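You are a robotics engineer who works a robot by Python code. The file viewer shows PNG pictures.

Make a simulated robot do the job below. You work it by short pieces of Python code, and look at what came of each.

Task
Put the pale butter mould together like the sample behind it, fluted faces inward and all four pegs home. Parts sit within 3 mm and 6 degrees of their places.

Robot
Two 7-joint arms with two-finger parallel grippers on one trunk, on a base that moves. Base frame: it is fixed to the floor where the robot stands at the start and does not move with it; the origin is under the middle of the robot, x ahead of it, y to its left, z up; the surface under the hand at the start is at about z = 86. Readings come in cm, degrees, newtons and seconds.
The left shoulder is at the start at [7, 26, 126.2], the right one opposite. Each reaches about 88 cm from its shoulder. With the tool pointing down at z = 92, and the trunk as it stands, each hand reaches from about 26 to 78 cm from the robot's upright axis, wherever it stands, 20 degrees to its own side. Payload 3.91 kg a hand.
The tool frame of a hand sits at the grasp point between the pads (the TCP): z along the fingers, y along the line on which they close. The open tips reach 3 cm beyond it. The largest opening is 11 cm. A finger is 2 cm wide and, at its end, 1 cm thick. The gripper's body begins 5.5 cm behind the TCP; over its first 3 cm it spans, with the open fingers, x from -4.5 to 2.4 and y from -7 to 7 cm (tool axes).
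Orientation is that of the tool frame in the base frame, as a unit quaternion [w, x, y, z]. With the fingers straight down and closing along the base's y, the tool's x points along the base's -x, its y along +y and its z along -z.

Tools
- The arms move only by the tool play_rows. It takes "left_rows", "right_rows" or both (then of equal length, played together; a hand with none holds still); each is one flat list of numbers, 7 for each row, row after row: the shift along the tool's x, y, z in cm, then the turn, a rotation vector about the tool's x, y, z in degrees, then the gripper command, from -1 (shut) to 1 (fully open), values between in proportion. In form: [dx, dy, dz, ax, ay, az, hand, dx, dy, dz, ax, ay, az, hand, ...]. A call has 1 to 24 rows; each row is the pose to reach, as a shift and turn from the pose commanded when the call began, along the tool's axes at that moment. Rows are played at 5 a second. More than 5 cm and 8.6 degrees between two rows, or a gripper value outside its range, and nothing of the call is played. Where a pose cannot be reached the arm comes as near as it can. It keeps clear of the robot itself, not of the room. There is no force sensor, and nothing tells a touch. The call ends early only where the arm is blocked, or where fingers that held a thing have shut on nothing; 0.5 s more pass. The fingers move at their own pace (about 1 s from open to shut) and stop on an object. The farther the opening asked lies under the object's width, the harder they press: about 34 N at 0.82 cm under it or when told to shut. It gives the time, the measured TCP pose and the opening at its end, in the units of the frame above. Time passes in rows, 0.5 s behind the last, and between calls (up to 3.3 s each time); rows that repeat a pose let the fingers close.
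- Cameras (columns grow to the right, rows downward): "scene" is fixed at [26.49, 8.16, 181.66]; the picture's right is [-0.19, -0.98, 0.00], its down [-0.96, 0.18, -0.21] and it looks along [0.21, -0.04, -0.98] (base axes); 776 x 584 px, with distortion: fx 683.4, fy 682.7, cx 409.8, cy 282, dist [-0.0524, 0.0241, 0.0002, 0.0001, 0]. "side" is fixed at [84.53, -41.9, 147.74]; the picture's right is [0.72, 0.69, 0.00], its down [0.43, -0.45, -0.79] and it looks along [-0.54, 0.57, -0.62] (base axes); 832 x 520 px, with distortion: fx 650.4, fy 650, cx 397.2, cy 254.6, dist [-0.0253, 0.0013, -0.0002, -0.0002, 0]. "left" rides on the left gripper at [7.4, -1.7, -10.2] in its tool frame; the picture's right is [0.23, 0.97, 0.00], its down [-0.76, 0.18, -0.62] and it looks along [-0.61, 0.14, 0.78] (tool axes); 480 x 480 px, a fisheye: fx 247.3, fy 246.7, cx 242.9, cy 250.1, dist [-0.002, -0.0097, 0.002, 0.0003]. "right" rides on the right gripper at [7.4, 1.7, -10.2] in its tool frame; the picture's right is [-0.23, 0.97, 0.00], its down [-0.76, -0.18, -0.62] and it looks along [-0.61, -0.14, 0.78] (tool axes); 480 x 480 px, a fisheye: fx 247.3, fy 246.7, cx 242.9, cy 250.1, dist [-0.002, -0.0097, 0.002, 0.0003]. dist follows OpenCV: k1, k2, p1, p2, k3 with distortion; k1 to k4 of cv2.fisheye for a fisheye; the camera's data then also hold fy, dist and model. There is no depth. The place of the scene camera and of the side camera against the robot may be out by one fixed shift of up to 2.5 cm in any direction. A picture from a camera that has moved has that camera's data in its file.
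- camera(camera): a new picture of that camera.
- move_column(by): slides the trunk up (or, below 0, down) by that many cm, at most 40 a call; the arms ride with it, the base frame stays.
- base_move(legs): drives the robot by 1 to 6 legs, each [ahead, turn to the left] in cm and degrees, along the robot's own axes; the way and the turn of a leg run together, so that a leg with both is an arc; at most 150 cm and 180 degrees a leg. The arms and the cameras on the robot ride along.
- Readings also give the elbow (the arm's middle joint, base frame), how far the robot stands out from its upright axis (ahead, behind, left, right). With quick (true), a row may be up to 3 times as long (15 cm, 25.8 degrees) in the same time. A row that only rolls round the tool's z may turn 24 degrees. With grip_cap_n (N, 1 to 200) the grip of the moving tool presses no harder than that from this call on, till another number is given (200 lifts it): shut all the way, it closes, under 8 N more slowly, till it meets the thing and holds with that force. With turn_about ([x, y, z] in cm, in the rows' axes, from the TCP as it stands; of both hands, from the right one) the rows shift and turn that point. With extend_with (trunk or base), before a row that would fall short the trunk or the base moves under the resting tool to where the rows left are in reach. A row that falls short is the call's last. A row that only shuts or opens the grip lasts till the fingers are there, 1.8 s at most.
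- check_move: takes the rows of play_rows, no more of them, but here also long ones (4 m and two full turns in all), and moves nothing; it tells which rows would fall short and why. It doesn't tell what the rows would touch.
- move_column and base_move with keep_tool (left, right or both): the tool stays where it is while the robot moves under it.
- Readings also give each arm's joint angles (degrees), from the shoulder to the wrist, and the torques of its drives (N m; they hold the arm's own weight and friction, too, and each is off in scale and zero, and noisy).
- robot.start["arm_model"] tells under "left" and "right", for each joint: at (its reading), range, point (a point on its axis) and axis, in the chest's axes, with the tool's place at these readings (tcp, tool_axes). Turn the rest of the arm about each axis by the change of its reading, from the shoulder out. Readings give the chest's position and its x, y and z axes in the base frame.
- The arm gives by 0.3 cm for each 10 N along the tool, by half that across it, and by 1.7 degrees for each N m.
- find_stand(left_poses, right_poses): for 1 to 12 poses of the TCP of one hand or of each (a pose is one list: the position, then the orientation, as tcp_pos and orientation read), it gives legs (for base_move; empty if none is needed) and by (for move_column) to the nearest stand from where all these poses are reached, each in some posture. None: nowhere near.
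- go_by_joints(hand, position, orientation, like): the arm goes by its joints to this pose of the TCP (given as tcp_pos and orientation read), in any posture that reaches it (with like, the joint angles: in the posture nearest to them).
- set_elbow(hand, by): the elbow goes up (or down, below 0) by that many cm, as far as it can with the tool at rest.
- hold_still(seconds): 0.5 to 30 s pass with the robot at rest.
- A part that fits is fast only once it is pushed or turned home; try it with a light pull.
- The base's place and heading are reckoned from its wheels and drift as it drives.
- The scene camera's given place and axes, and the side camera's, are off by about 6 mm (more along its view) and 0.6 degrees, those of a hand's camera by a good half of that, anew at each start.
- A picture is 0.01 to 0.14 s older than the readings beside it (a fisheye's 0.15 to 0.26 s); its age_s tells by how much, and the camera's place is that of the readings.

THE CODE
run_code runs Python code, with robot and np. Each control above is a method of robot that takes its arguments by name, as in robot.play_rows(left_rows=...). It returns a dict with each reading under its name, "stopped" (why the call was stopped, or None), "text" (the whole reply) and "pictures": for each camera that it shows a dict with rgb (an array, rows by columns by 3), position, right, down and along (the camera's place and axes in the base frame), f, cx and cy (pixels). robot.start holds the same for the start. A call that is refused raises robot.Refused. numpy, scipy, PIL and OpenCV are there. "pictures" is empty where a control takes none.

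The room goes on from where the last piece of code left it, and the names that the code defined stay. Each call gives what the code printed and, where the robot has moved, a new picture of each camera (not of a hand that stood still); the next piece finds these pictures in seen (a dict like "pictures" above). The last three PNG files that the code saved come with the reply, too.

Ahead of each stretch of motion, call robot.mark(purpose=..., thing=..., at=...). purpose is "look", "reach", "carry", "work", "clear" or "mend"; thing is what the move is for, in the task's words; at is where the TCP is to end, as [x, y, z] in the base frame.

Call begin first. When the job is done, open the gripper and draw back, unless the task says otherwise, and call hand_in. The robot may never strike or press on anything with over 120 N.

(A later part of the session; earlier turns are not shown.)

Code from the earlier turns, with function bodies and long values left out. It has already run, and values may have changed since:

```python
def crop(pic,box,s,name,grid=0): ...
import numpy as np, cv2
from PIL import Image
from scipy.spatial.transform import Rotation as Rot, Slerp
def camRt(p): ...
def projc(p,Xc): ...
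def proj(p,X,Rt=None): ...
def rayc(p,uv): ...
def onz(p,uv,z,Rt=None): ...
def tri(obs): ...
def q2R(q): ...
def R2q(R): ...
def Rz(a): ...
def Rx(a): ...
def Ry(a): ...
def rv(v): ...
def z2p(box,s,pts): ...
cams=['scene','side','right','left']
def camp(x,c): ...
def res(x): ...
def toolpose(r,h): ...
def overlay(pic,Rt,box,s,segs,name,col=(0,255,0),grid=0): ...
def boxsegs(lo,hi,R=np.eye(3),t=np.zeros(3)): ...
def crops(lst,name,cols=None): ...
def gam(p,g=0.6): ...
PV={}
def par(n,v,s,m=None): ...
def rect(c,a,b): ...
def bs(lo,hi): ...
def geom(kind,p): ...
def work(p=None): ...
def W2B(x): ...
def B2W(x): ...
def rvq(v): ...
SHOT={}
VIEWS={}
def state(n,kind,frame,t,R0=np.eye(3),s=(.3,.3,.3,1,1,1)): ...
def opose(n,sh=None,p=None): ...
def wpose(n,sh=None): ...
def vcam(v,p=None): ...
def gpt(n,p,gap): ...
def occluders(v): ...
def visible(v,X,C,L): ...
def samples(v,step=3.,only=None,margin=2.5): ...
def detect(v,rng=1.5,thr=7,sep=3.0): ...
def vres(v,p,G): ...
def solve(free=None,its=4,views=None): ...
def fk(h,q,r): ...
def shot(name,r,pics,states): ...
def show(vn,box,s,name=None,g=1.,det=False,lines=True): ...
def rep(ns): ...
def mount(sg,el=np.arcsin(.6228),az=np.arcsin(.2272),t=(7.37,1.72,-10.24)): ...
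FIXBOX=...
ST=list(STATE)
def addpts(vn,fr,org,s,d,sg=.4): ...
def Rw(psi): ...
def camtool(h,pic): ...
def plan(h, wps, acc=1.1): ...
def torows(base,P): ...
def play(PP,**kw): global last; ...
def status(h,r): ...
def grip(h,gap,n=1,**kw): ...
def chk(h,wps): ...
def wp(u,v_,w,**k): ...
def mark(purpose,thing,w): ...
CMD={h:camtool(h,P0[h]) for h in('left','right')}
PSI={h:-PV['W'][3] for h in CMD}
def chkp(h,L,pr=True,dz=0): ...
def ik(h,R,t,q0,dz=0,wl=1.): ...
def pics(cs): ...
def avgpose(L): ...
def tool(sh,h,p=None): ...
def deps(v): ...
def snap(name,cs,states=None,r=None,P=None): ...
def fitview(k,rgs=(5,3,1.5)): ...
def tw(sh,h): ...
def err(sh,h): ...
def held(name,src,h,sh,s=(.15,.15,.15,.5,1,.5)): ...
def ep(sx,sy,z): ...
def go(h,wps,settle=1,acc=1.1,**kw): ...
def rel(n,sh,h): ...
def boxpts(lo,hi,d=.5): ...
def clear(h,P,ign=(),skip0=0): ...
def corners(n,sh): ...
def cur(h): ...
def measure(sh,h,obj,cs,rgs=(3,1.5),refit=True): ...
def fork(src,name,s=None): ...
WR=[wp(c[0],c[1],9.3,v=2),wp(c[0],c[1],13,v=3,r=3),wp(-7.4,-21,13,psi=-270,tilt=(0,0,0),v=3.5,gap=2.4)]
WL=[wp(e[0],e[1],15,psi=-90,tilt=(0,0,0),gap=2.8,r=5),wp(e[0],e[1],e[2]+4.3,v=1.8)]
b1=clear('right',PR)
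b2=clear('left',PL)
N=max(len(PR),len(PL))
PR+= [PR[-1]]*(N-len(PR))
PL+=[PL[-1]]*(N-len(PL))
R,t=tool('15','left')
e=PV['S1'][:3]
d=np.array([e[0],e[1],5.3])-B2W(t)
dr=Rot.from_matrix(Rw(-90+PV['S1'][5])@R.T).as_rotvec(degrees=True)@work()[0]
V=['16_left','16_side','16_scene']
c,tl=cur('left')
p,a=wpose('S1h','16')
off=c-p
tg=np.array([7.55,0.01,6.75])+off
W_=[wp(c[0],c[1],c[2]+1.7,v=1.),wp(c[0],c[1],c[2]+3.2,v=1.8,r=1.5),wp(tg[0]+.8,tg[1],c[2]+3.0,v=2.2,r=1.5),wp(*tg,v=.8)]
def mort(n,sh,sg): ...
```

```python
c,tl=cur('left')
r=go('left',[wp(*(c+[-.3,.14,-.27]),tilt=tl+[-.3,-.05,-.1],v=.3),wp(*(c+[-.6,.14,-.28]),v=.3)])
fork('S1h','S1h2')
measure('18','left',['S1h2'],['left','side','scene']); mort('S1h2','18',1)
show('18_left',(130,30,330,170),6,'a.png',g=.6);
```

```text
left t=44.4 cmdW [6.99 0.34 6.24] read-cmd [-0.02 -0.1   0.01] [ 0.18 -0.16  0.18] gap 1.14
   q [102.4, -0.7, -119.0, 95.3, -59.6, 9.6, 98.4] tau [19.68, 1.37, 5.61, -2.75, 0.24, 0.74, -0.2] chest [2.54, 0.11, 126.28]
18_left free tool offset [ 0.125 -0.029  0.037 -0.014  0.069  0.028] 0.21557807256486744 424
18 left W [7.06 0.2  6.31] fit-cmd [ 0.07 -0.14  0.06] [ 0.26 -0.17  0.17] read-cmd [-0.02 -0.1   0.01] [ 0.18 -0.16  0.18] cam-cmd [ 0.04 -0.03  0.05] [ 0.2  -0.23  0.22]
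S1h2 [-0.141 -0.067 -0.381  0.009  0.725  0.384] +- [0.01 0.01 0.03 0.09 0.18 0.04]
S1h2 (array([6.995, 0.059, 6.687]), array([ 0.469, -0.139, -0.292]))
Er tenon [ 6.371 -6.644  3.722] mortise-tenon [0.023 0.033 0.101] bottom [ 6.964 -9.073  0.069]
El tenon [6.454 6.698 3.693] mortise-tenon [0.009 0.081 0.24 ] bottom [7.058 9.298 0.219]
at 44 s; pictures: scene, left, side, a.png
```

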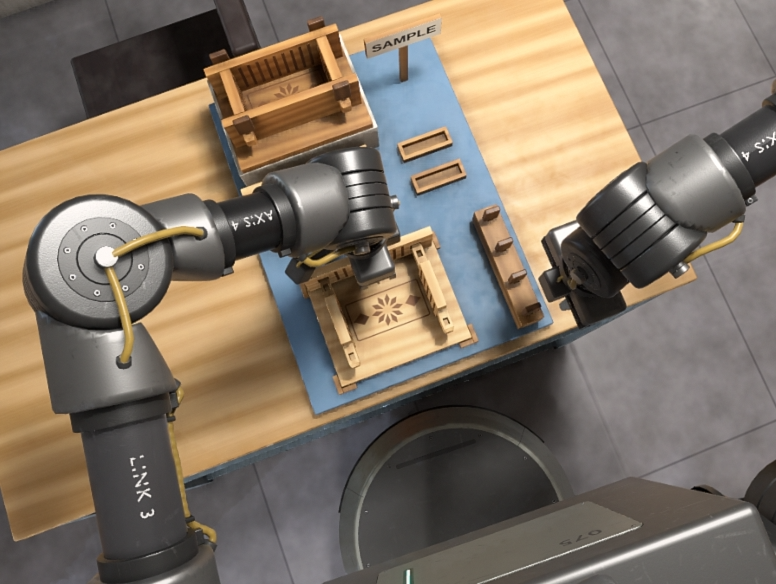

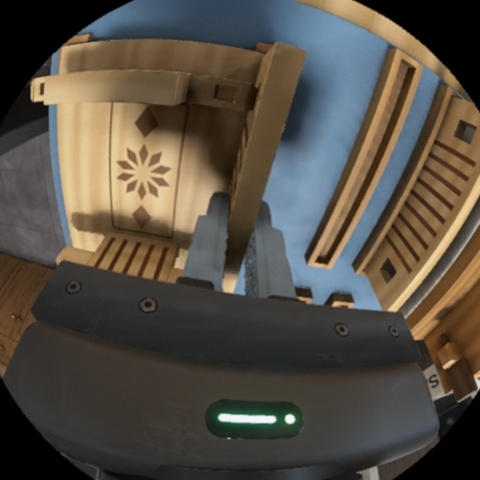

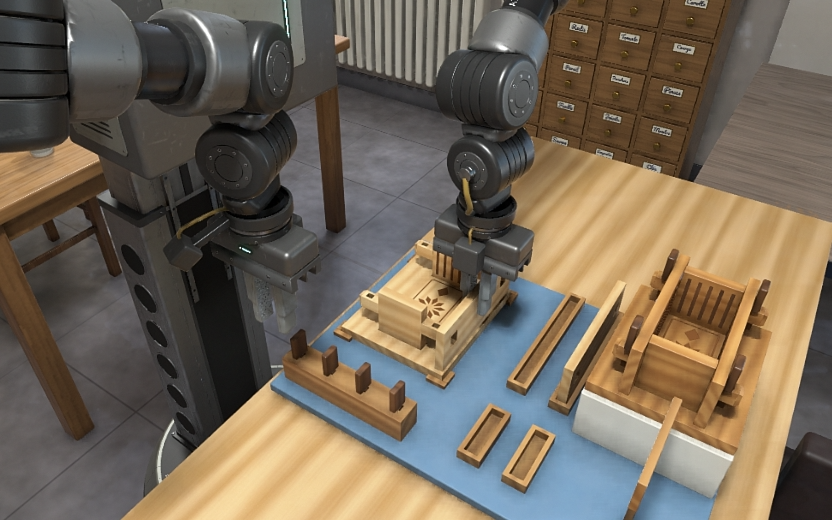

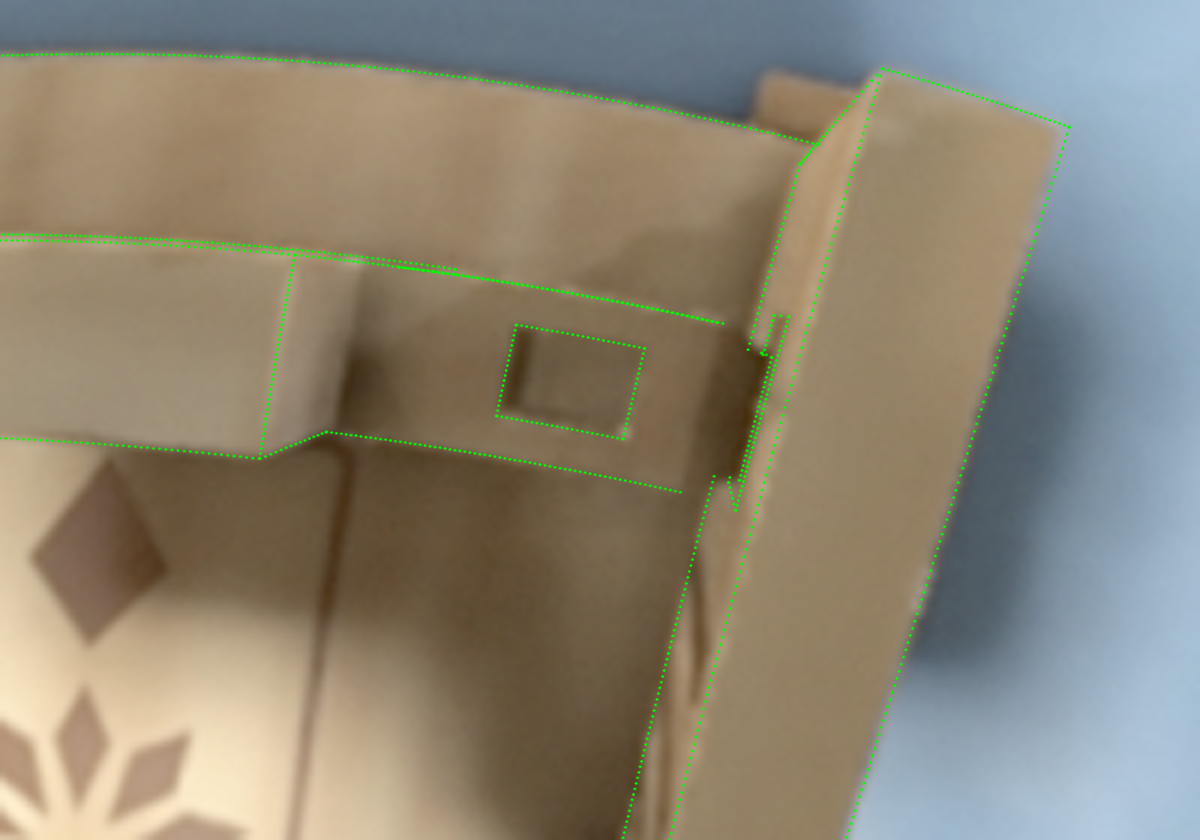

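```python
def jac(h,r):
    q=np.array(r[h+'_joint angles'],float); R,t,_=fk(h,q,r); J=[]
    for i in range(7):
        q2=q.copy(); q2[i]+=.01; R2,t2,_=fk(h,q2,r); Rk=work()[0]
        J.append(np.r_[(t2-t)@Rk/100,Rot.from_matrix(R2@R.T).as_rotvec()@Rk]/np.radians(.01))
    return np.array(J)
def wrench(h,ra,rb):
    J=jac(h,rb); d=np.array(rb[h+'_joint torques'])-ra[h+'_joint torques']; sg=np.array([.6,.6,.4,.4,.12,.12,.05])
    A=np.vstack([-J/sg[:,None],np.diag([.1,.1,.1,3,3,3])]); F=np.linalg.lstsq(A,np.r_[d/sg,np.zeros(6)],rcond=None)[0]; print('dtau',d,'F on tool',F.round(2),'res',(-J@F-d).round(2))
print(jac('left',SHOT['18']['r']))
wrench('left',SHOT['17']['r'],SHOT['18']['r']); wrench('right',SHOT['13']['r'],SHOT['14']['r']); wrench('right',SHOT['9']['r'],SHOT['10']['r'])
for s in('15','16','17','18'):
    rr=SHOT[s]['r']; R,t,_=fk('left',rr['left_joint angles'],rr); Rt,tt=tool(s,'left'); print(s,B2W(t),B2W(tt),Rot.from_matrix(R@Rw(-90).T).as_rotvec(degrees=True)@work()[0],Rot.from_matrix(Rt@Rw(-90).T).as_rotvec(degrees=True)@work()[0])
crops([(gam(VIEWS[s+'_left']['pic'],.6),(235,30,315,130),6) for s in('16','17','18')],'a.png')
Image.fromarray(np.hstack([show(s+'_side',(405,320,485,395),9,lines=False) for s in('17','18')])).save('b.png')
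Image.fromarray(np.hstack([show(s+'_scene',(290,215,450,310),5,g=.7,lines=False) for s in('17','18')])).save('c.png')
```

```text
[[ 0.309 -0.016  0.417 -0.05  -0.999 -0.   ]
 [ 0.251  0.329  0.051 -0.214  0.011  0.977]
 [-0.075 -0.388  0.229 -0.975  0.061 -0.215]
 [-0.357  0.053 -0.062  0.218  0.474 -0.853]
 [-0.039 -0.262  0.002 -0.975  0.142 -0.17 ]
 [-0.188  0.028 -0.     0.145  0.989 -0.006]
 [ 0.    -0.     0.    -0.002  0.006  1.   ]]
dtau [-2.03 -0.43 -0.45  1.35  0.12  0.29  0.04] F on tool [ 2.77 -0.25  3.14  0.11  0.18 -0.04] res [ 0.05 -0.29 -0.07 -0.3  -0.01  0.04 -0.  ]
dtau [-2.09 -3.24 -1.14  0.69  0.3   0.18 -0.09] F on tool [ 1.82 -2.39  6.68  0.43  0.17 -0.09] res [-0.62  1.29  0.35  0.24  0.01 -0.02 -0.  ]
dtau [-0.05 -0.49 -0.77 -0.02  0.16 -0.11 -0.04] F on tool [-0.4  -0.58  2.27  0.02  0.03 -0.04] res [-0.64  0.27  0.42 -0.06 -0.04 -0.01 -0.  ]
15 [15.95   3.875  9.786] [15.888  3.783  9.838] [ 0.228 -0.141 -0.002] [ 0.219 -0.075  0.043]
16 [16.128  4.183  5.284] [16.045  4.116  5.187] [-0.331 -0.039  0.145] [-0.274  0.045  0.104]
17 [7.474 0.056 6.568] [7.498 0.008 6.57 ] [-0.278 -0.016  0.075] [-0.243 -0.008  0.117]
18 [6.922 0.18  6.378] [7.063 0.198 6.306] [-0.359 -0.126  0.038] [-0.256 -0.147  0.092]
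at 44 s; pictures: a.png, b.png, c.png
```

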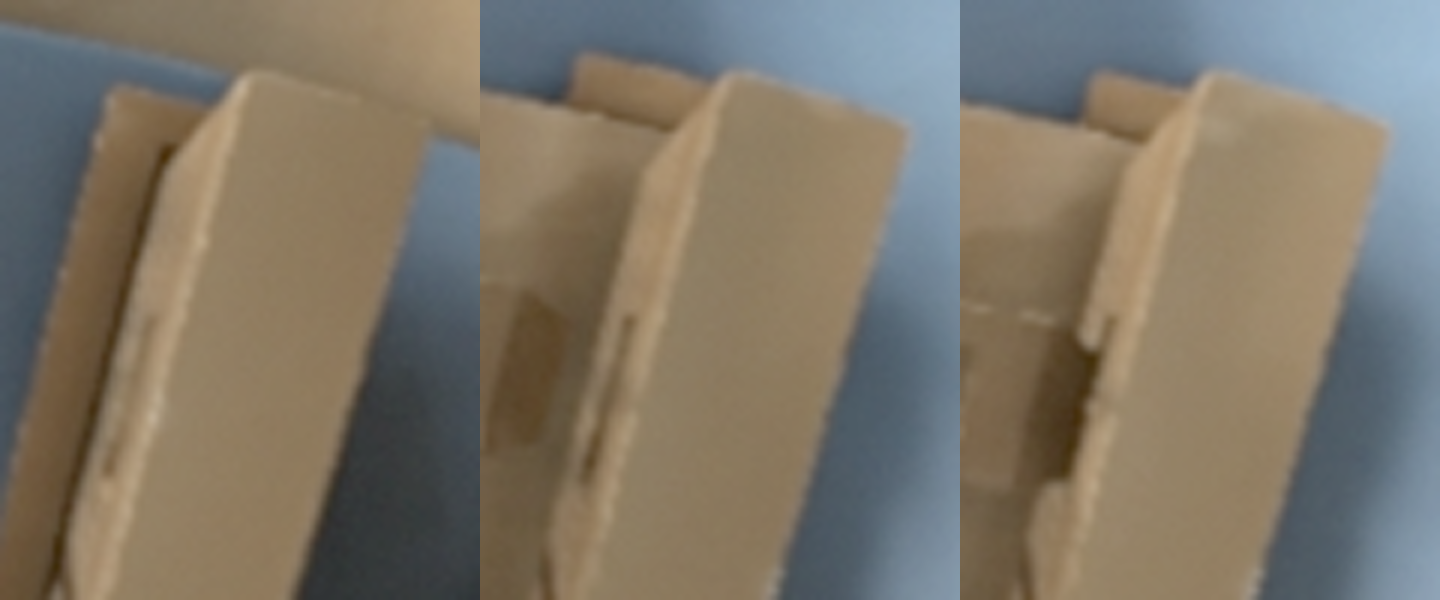

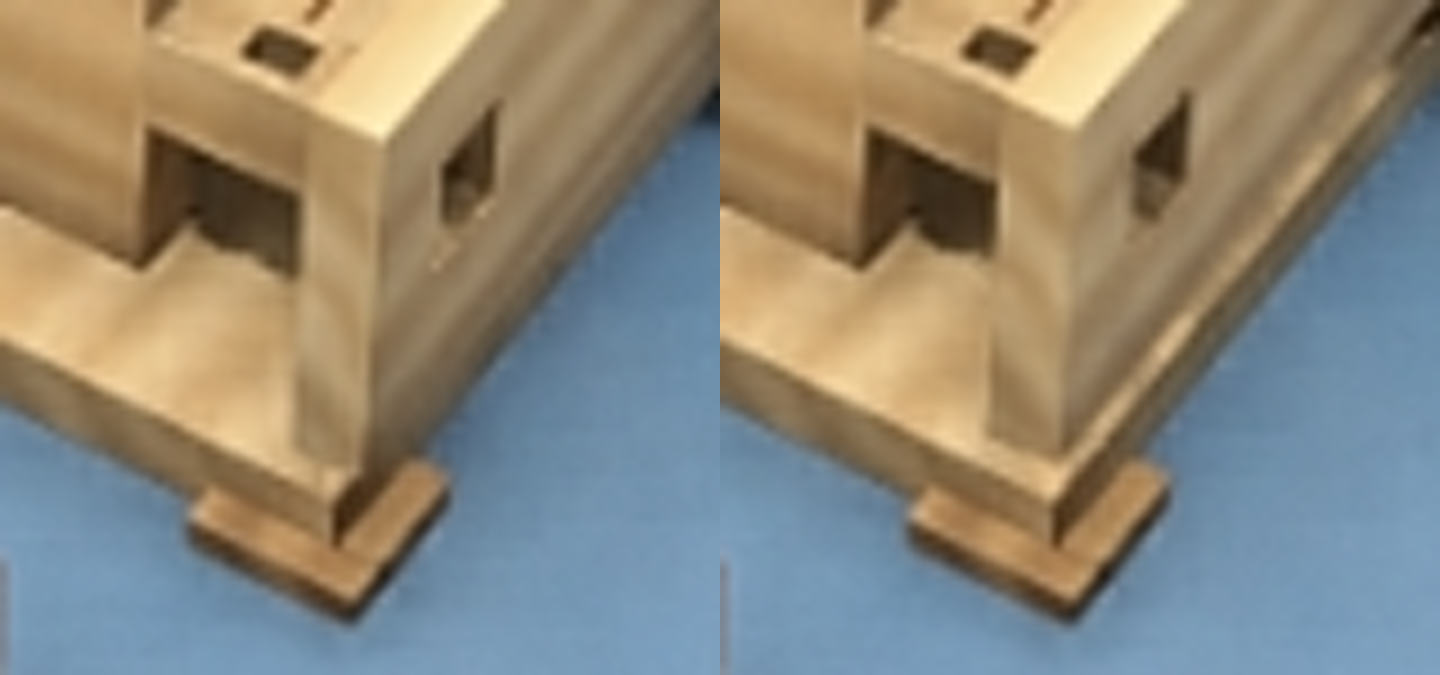

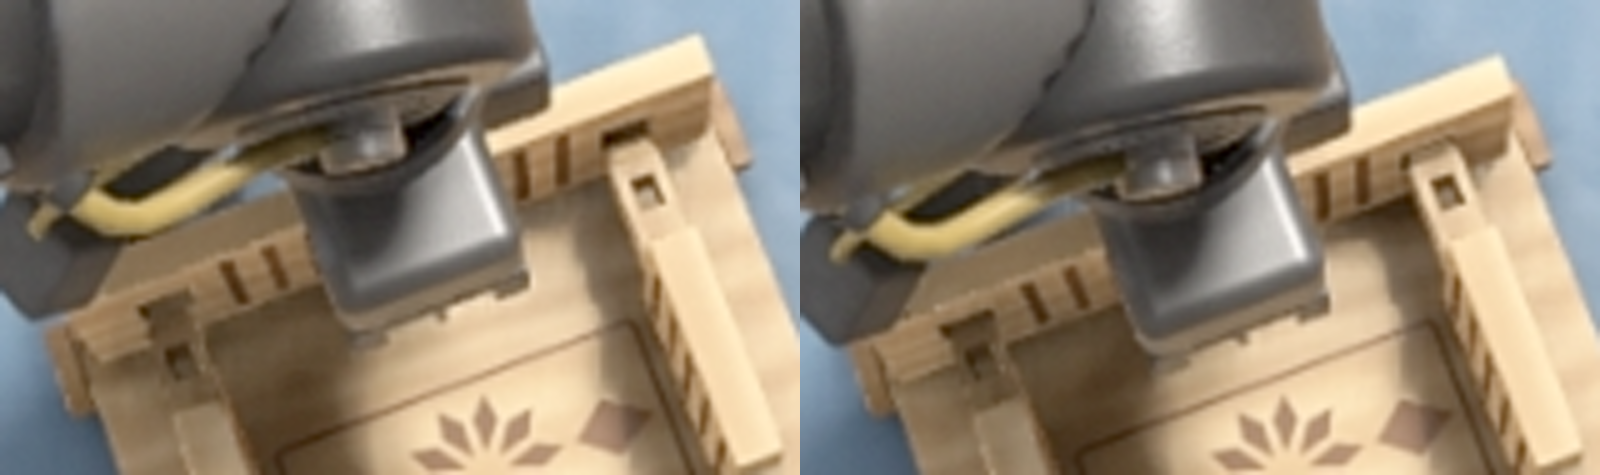

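```python
c,tl=cur('left')
mark('work','slide the side board onto the far tenons',(3.87,0.15,6.3))
r=go('left',[wp(*(c+[-.25,-.03,.05]),tilt=tl+[.2,.05,0],v=.35),wp(*(c+[-1.6,-.03,.05]),v=.4)])
fork('S1h2','S1h3'); fork('El','El2',(.2,.2,.2,1,1,1.5)); fork('Er','Er2',(.2,.2,.2,1,1,1.5))
measure('19','left',['S1h3','El2','Er2'],['left','side','scene']); mort('S1h3','19',1); wrench('left',SHOT['17']['r'],r)
show('19_side',(350,200,530,380),6,'b.png');
```

```text
left t=45.6 cmdW [5.39 0.31 6.29] read-cmd [-0.01 -0.01 -0.07] [-0.09 -0.12  0.18] gap 1.14
   q [102.3, -0.4, -118.1, 98.7, -60.1, 8.0, 101.2] tau [20.63, 1.71, 6.23, -3.17, 0.15, 0.52, -0.22] chest [2.55, 0.12, 126.28]
19_left free tool offset [ 0.146 -0.118  0.01  -0.092  0.195 -0.022] 0.1869902194387406 352
19 left W [5.46 0.15 6.31] fit-cmd [ 0.07 -0.15  0.02] [ 0.04 -0.14  0.2 ] read-cmd [-0.01 -0.01 -0.07] [-0.09 -0.12  0.18] cam-cmd [0.05 0.   0.09] [-0.11 -0.03  0.19]
S1h3 [-0.151 -0.059 -0.409 -0.019  0.851  0.277] +- [0.01 0.01 0.02 0.09 0.17 0.04]
El2 [ 0.064  6.696  6.621 -0.252 -0.097  0.239] +- [0.01 0.01 0.02 0.24 0.14 0.09]
Er2 [-0.04  -6.64   6.575  0.041 -0.118 -0.228] +- [0.01 0.01 0.01 0.22 0.12 0.13]
S1h3 (array([5.405, 0.005, 6.723]), array([ 0.576, -0.086, -0.16 ]))
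El2 (array([0.064, 6.696, 6.621]), array([-0.252, -0.097, 90.239]))
Er2 (array([-0.04 , -6.64 ,  6.575]), array([  0.041,  -0.118, -90.228]))
Er2 tenon [ 6.363 -6.663  3.734] mortise-tenon [-1.546  0.003  0.113] bottom [ 5.389 -9.115  0.087]
El2 tenon [6.466 6.71  3.777] mortise-tenon [-1.612  0.019  0.204] bottom [5.44  9.256 0.272]
dtau [-1.08 -0.09  0.17  0.93  0.03  0.07  0.02] F on tool [ 2.03 -0.3   0.92  0.08  0.25 -0.02] res [ 0.34 -0.34 -0.29 -0.29  0.02  0.06 -0.  ]
at 46 s; pictures: scene, left, side, b.png
```

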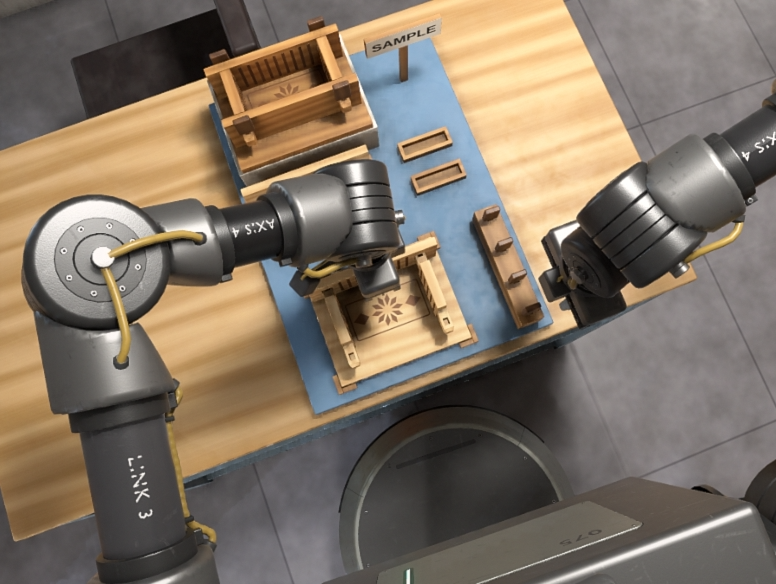

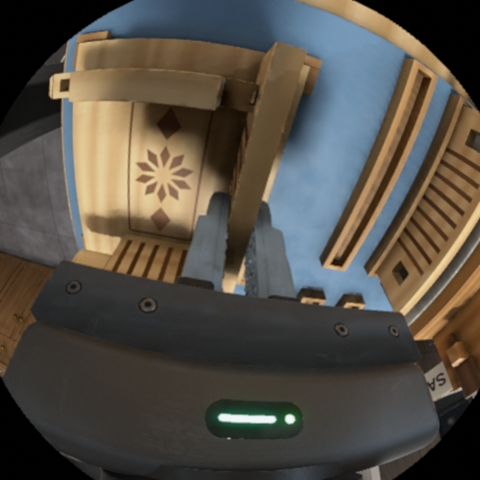

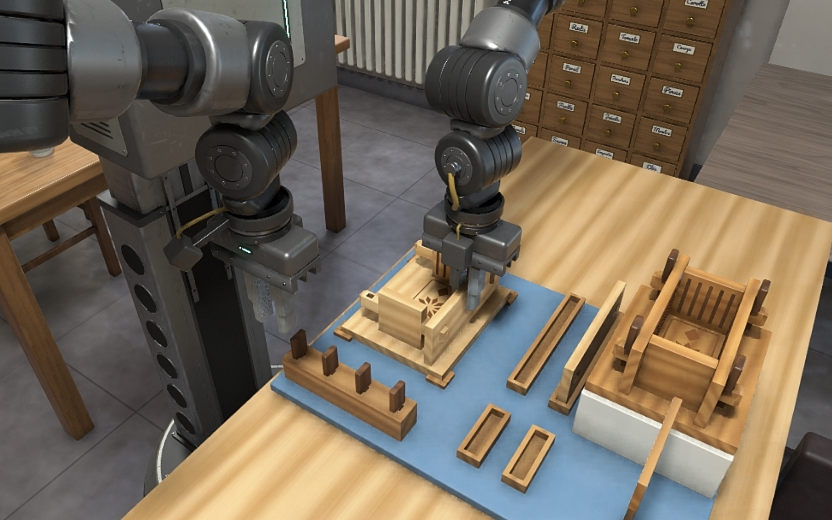

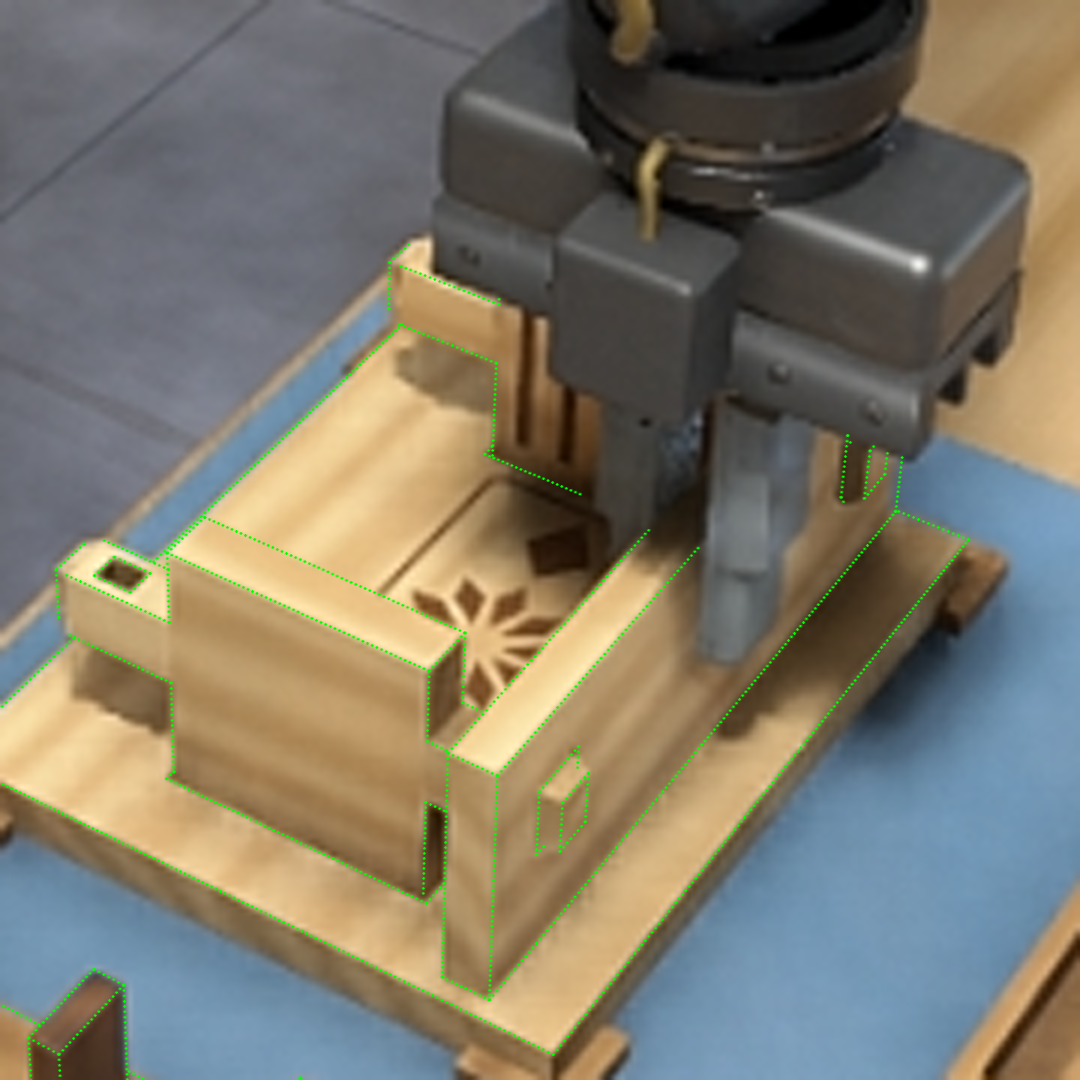

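```python
c,tl=cur('left')
r=go('left',[wp(*(c+[-1.62,0,-.01]),v=.5)],acc=.4)
fork('S1h3','S1h4'); fork('El2','El3',(.2,.2,.2,1,1,1.5)); fork('Er2','Er3',(.2,.2,.2,1,1,1.5))
measure('20','left',['S1h4','El3','Er3'],['left','side','scene']); mort('S1h4','20',1); wrench('left',SHOT['19']['r'],r)
show('20_left',(40,20,340,290),4,'a.png',g=.6); show('20_side',(350,200,530,380),6,'b.png',lines=False);
```

```text
left t=46.9 cmdW [3.77 0.31 6.28] read-cmd [ 0.03 -0.04 -0.04] [-0.11 -0.28  0.18] gap 1.14
   q [102.3, -0.3, -117.2, 102.1, -60.7, 6.3, 104.1] tau [19.65, 1.85, 6.3, -2.34, 0.51, 0.8, -0.16] chest [2.58, 0.13, 126.28]
20_left free tool offset [ 0.052 -0.119  0.063  0.063  0.098  0.042] 0.18384762500915078 334
20 left W [3.76 0.2  6.3 ] fit-cmd [-0.02 -0.11  0.02] [-0.01 -0.21  0.12] read-cmd [ 0.03 -0.04 -0.04] [-0.11 -0.28  0.18] cam-cmd [ 0.06  0.09 -0.03] [-0.02 -0.22  0.11]
S1h4 [-0.128 -0.027 -0.342 -0.057  0.556  0.033] +- [0.01 0.01 0.02 0.08 0.16 0.04]
El3 [-0.113  6.719  6.583 -0.46  -0.173  0.173] +- [0.01 0.01 0.02 0.19 0.14 0.05]
Er3 [-0.127 -6.641  6.569  0.008 -0.12   0.161] +- [0.01 0.01 0.01 0.24 0.11 0.12]
S1h4 (array([3.728, 0.073, 6.641]), array([ 0.223, -0.189,  0.008]))
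El3 (array([-0.113,  6.719,  6.583]), array([-0.459, -0.174, 90.173]))
Er3 (array([-0.127, -6.641,  6.569]), array([  0.008,  -0.12 , -89.839]))
Er3 tenon [ 6.276 -6.623  3.727] mortise-tenon [-3.112  0.011  0.078] bottom [ 3.751 -9.088  0.062]
El3 tenon [6.293 6.715 3.748] mortise-tenon [-3.131  0.063  0.11 ] bottom [3.748 9.284 0.134]
dtau [-0.98  0.14  0.07  0.83  0.36  0.28  0.06] F on tool [ 1.89 -0.08  1.05  0.24 -0.   -0.06] res [ 0.   -0.53  0.02 -0.21 -0.03  0.02 -0.  ]
at 47 s; pictures: scene, left, side, a.png, b.png
```

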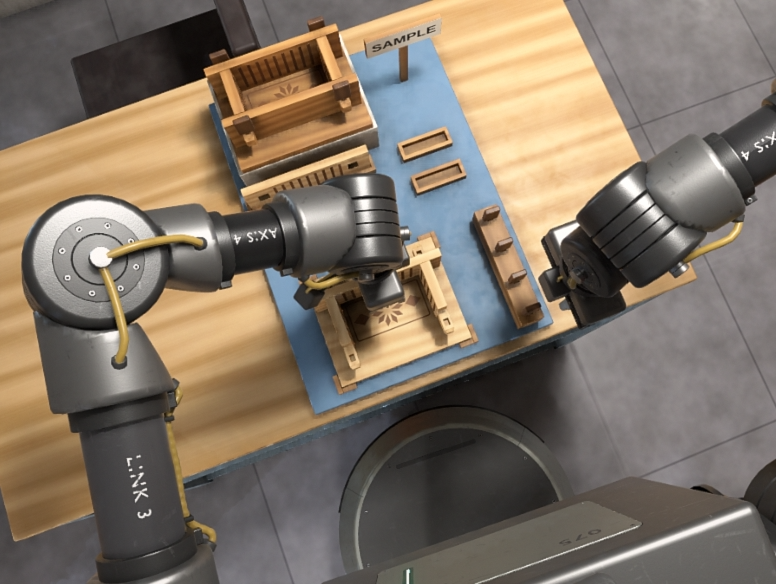

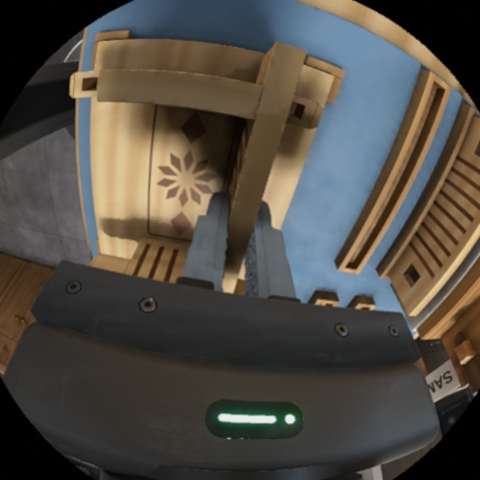

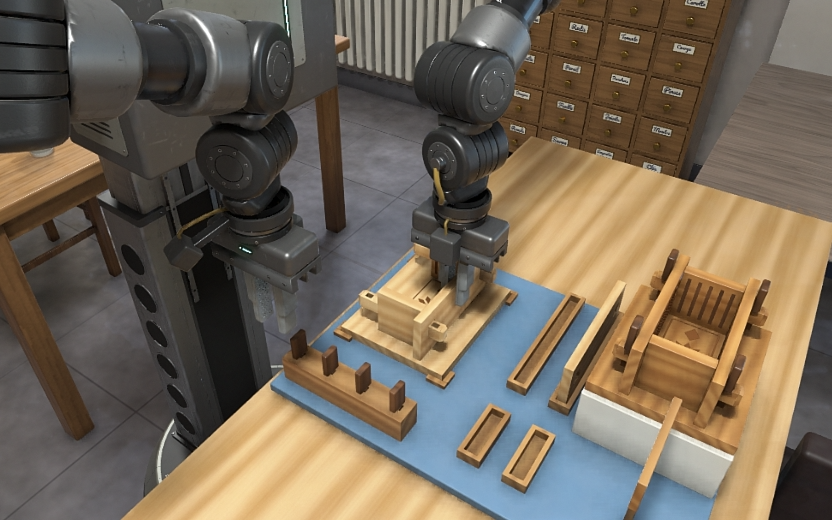

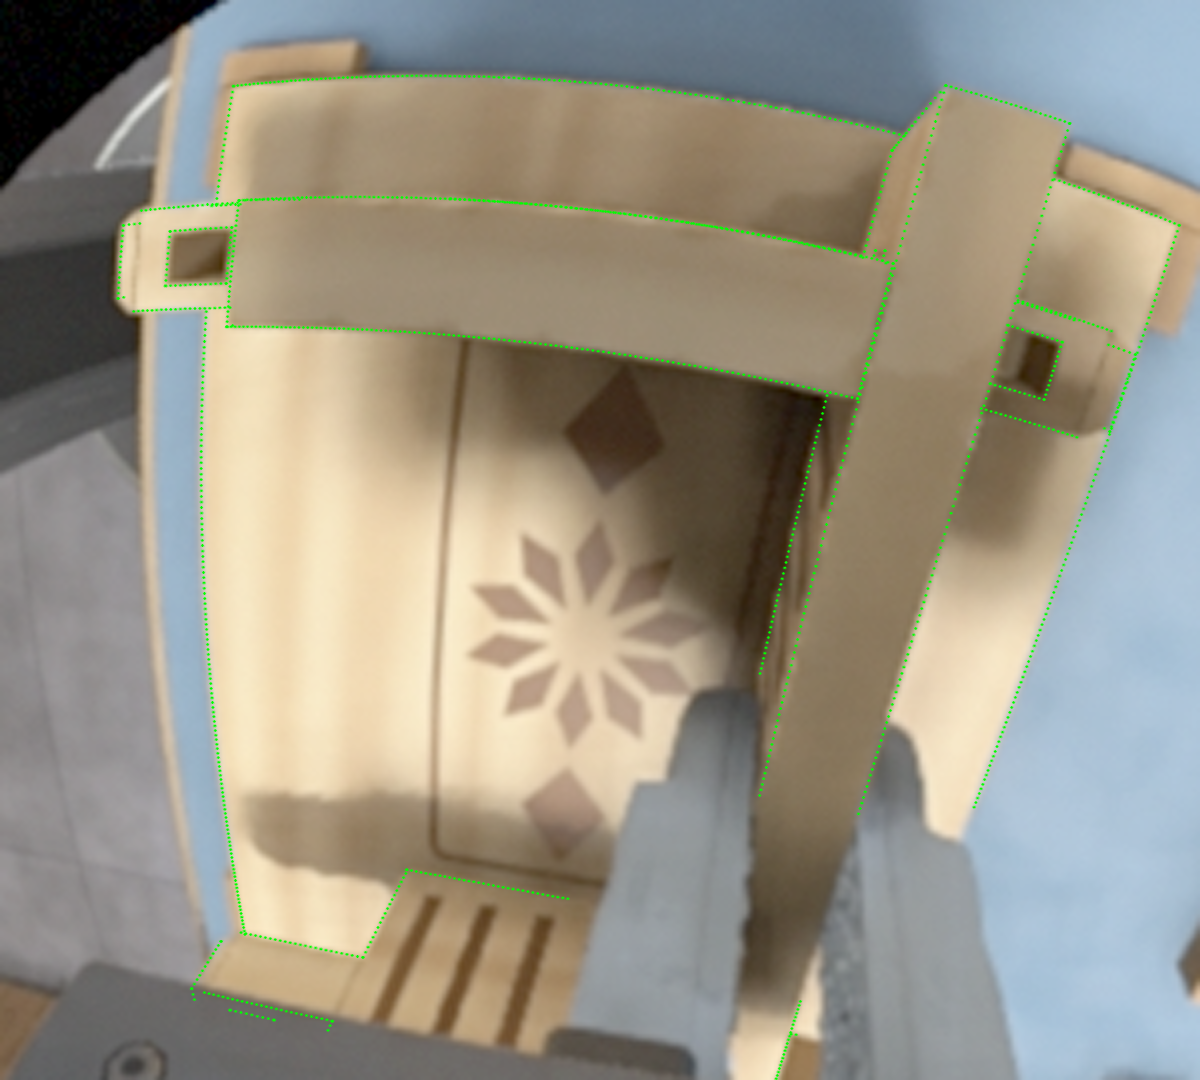

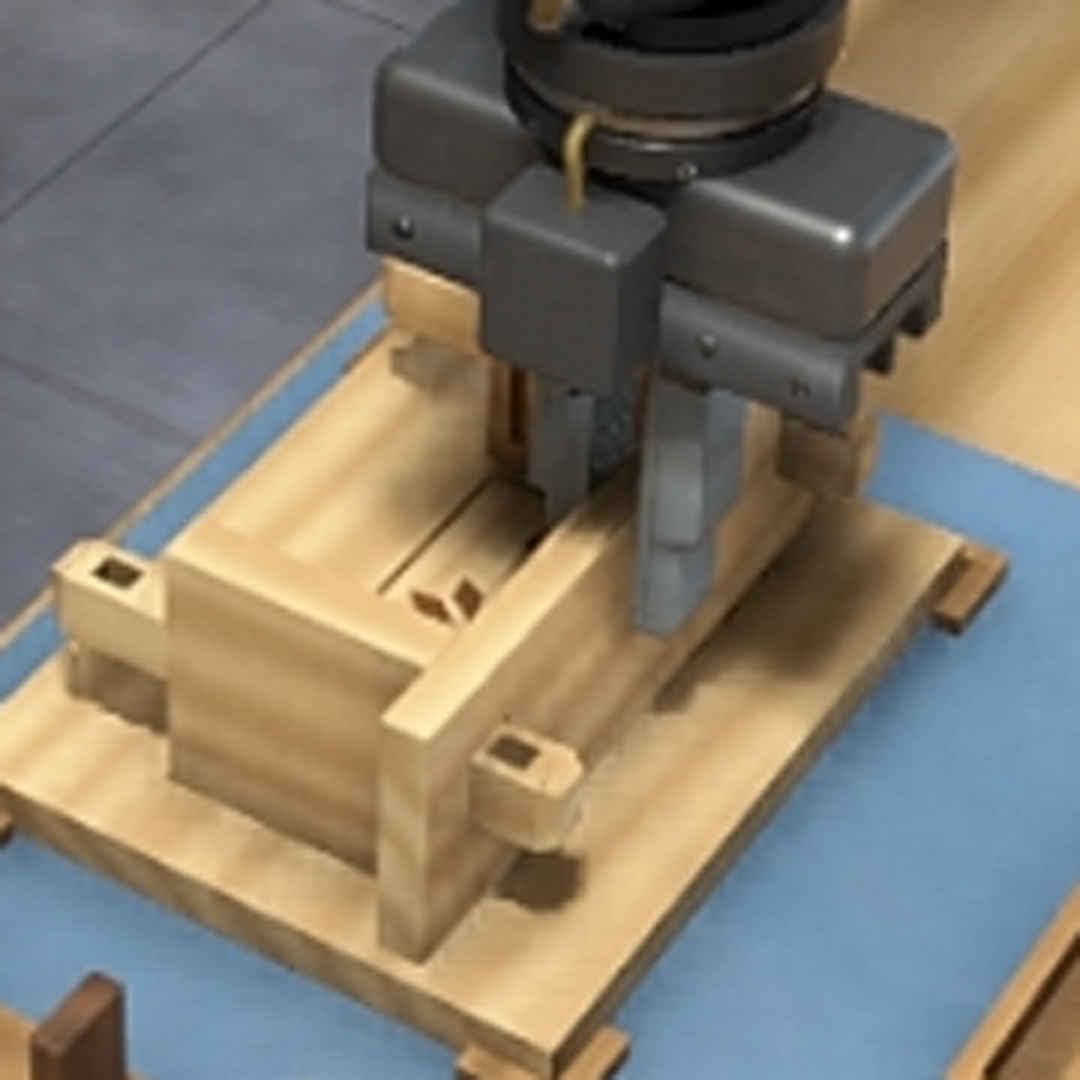

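```python
def ontool(vn,h,uv,x):
    v=VIEWS[vn]; Rc,tc=vcam(v); R,t=tool(v['shot'],h); o=R.T@(tc-t); d=rayc(v['pic'],uv)@Rc.T@R
    return o+d*((x-o[0])/d[:,0])[:,None]
print(ontool('15_left','left',z2p((140,150),6,[(453,247),(385,234),(342,255),(322,305),(305,370),(250,374),(205,525),(172,575),(122,725)]),.95)+[0,1.4,0])
print(ontool('2_right','right',z2p((140,70),5,[(655,596),(735,592),(765,640),(782,700),(833,703),(880,840),(912,890),(962,1012)]),.95)-[0,1.7,0])
def onw(vn,uv,w): v=VIEWS[vn]; return B2W(onz(v['pic'],uv,PV['W'][2]+w,vcam(v)))
def triW(L): X,e=tri([(VIEWS[k]['pic'],np.array(uv),vcam(VIEWS[k])) for k,uv in L]); return B2W(X),e
print(triW([('0_scene',z2p((190,0),5,(937,637))),('0_side',z2p((560,230),4,(85,653)))]))
print(triW([('0_scene',z2p((190,0),5,(253,883))),('15_left',z2p((20,0),3,(1127,336)))]))
rep(['xB','xSb','xPba','xPbb','S2'])
show('15_left',(290,70,460,290),5,'a.png',g=.7,lines=False);
```

```text
[[ 0.95  -0.114  2.94 ]
 [ 0.95  -0.774  2.949]
 [ 0.95  -1.094  2.344]
 [ 0.95  -1.106  1.331]
 [ 0.95  -1.054  0.219]
 [ 0.95  -1.462  0.014]
 [ 0.95  -1.363 -1.989]
 [ 0.95  -1.454 -2.568]
 [ 0.95  -1.428 -3.971]]
[[ 0.95   0.085  2.987]
 [ 0.95   0.975  2.706]
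 [ 0.95   1.09   1.434]
 [ 0.95   1.03   0.17 ]
 [ 0.95   1.482 -0.046]
 [ 0.95   1.391 -2.229]
 [ 0.95   1.48  -2.901]
 [ 0.95   1.494 -4.242]]
(array([23.926, -7.624,  5.427]), [array([-0.1, -0.1]), array([-0.2,  0. ])])
(array([23.692, 12.55 ,  5.749]), [array([ 0., -0.]), array([ 0. , -0.1])])
xB [31.784  2.517  6.995 -0.008 -0.018  0.094] +- [0.03 0.01 0.01 0.03 0.04 0.03]
xSb [27.886  2.541 13.586  0.028 -0.002  0.075] +- [0.03 0.01 0.02 0.03 0.04 0.03]
xPba [26.79   9.188 14.986  0.006  0.002 -0.041] +- [0.03 0.03 0.03 0.05 0.05 0.28]
xPbb [26.795 -4.193 15.034  0.006  0.003 -0.071] +- [0.03 0.03 0.03 0.05 0.05 0.28]
S2 [21.489  4.012  5.494 -0.005 -0.026  0.05 ] +- [0.02 0.01 0.01 0.04 0.08 0.03]
at 47 s; pictures: a.png
```

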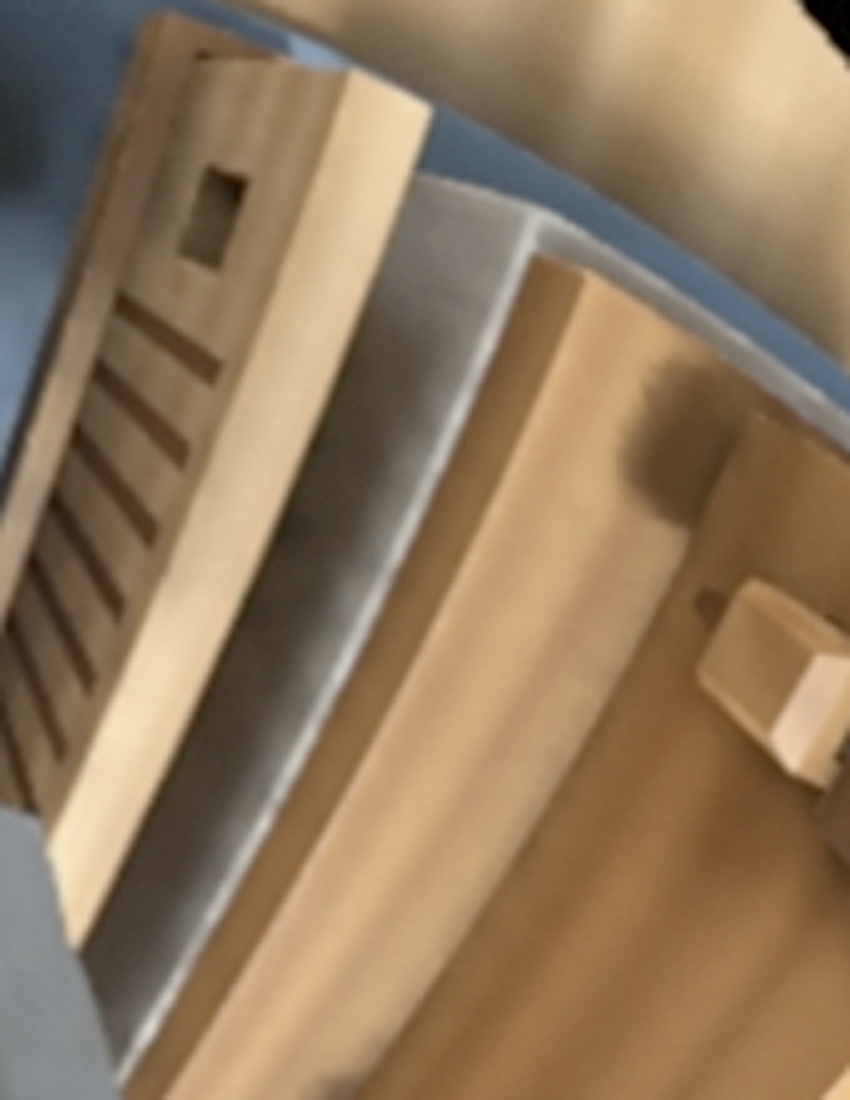

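```python
FIXBOX[0]=((23.68,-7.45,-1.3),(39.9,12.5,5.75))
mark('clear','far side board',(3.8,.2,11))
r=grip('left',2.4)
state('Sf','S','W',(3.72,.05,6.55),s=(.2,.2,.2,.3,1,1)); ST[ST.index('S1h4')]='Sf'
c,tl=cur('left'); e=PV['S2'][:3]
W_=[wp(c[0],c[1],9.3,v=2),wp(c[0],c[1],11.6,v=3,r=2),wp(e[0],e[1]+.1,11.6,tilt=(0,.1,-.05),r=1.8,v=3.5),wp(e[0],e[1]+.1,9.1,v=1)]
P=plan('left',W_); P=[(R,t,1.72 if B2W(t)[0]>8 else 2.4,ps) for R,t,g,ps in P]
b=clear('left',P); chk('left',W_+[wp(e[0],e[1],6),wp(e[0]+1,e[1],6)])
mark('reach','second side board',(e[0],e[1],6.2))
r=play({'left':P+[P[-1]]})
fork('El3','El4',(.2,.2,.2,1,1,1.5)); fork('Er3','Er4',(.2,.2,.2,1,1,1.5))
measure('21','left',['Sf','El4','Er4'],['left','side','scene'],(4,2.5,1.5)); rel('S2','21','left')
show('21_left',(100,20,400,310),4,'a.png',g=.7);
```

```text
left t=47.8 cmdW [3.77 0.31 6.28] read-cmd [-0.14  0.09 -0.05] [-0.11 -0.28  0.18] gap 2.42
   q [102.2, -0.3, -117.2, 102.3, -60.7, 6.2, 104.2] tau [20.1, 1.66, 6.04, -3.5, 0.19, 0.28, -0.25] chest [2.54, 0.11, 126.27]
11 rows; clearances [(('fing', 'fix0'), (0.48, 11.0)), (('fing', 'Sf'), (0.57, 0.3)), (('fing', 'xB'), (0.65, 11.0)), (('fing', 'S2'), (0.67, 11.0)), (('body', 'xSb'), (1.03, 11.0)), (('body', 'xPba'), (1.65, 10.3))]
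14 rows
every row is in reach
left t=50.4 cmdW [21.49  4.11  9.1 ] read-cmd [0.08 0.07 0.01] [-0.   -0.1  -0.17] gap 1.73
   q [101.6, -4.0, -126.8, 58.9, -62.2, 28.7, 69.1] tau [24.44, 1.76, 3.72, -6.07, 0.21, 0.27, -0.21] chest [2.55, 0.12, 126.25]
21_left free tool offset [-0.064 -0.146 -0.036  0.018  0.085 -0.216] 0.27929469455906963 416
21 left W [21.42  4.08  9.15] fit-cmd [-0.07 -0.03  0.05] [ 0.04 -0.05  0.03] read-cmd [0.08 0.07 0.01] [-0.   -0.1  -0.17] cam-cmd [0.09 0.15 0.15] [-0.02 -0.12  0.01]
Sf [ 3.729  0.09   6.575 -0.081 -0.044  0.093] +- [0.01 0.01 0.01 0.09 0.12 0.06]
El4 [-0.138  6.691  6.551 -0.295 -0.021 -0.033] +- [0.01 0.01 0.01 0.31 0.14 0.14]
Er4 [-0.116 -6.652  6.578 -0.016  0.079  0.116] +- [0.01 0.01 0.01 0.24 0.15 0.14]
Sf (array([3.729, 0.09 , 6.575]), array([-0.081, -0.044,  0.093]))
El4 (array([-0.138,  6.691,  6.551]), array([-0.295, -0.021, 89.967]))
Er4 (array([-0.116, -6.652,  6.578]), array([ -0.016,   0.079, -89.884]))
S2 in tool [-0.07   0.075  3.658] [-0.08  -0.046 -0.068]
at 50 s; pictures: scene, left, side, a.png
```

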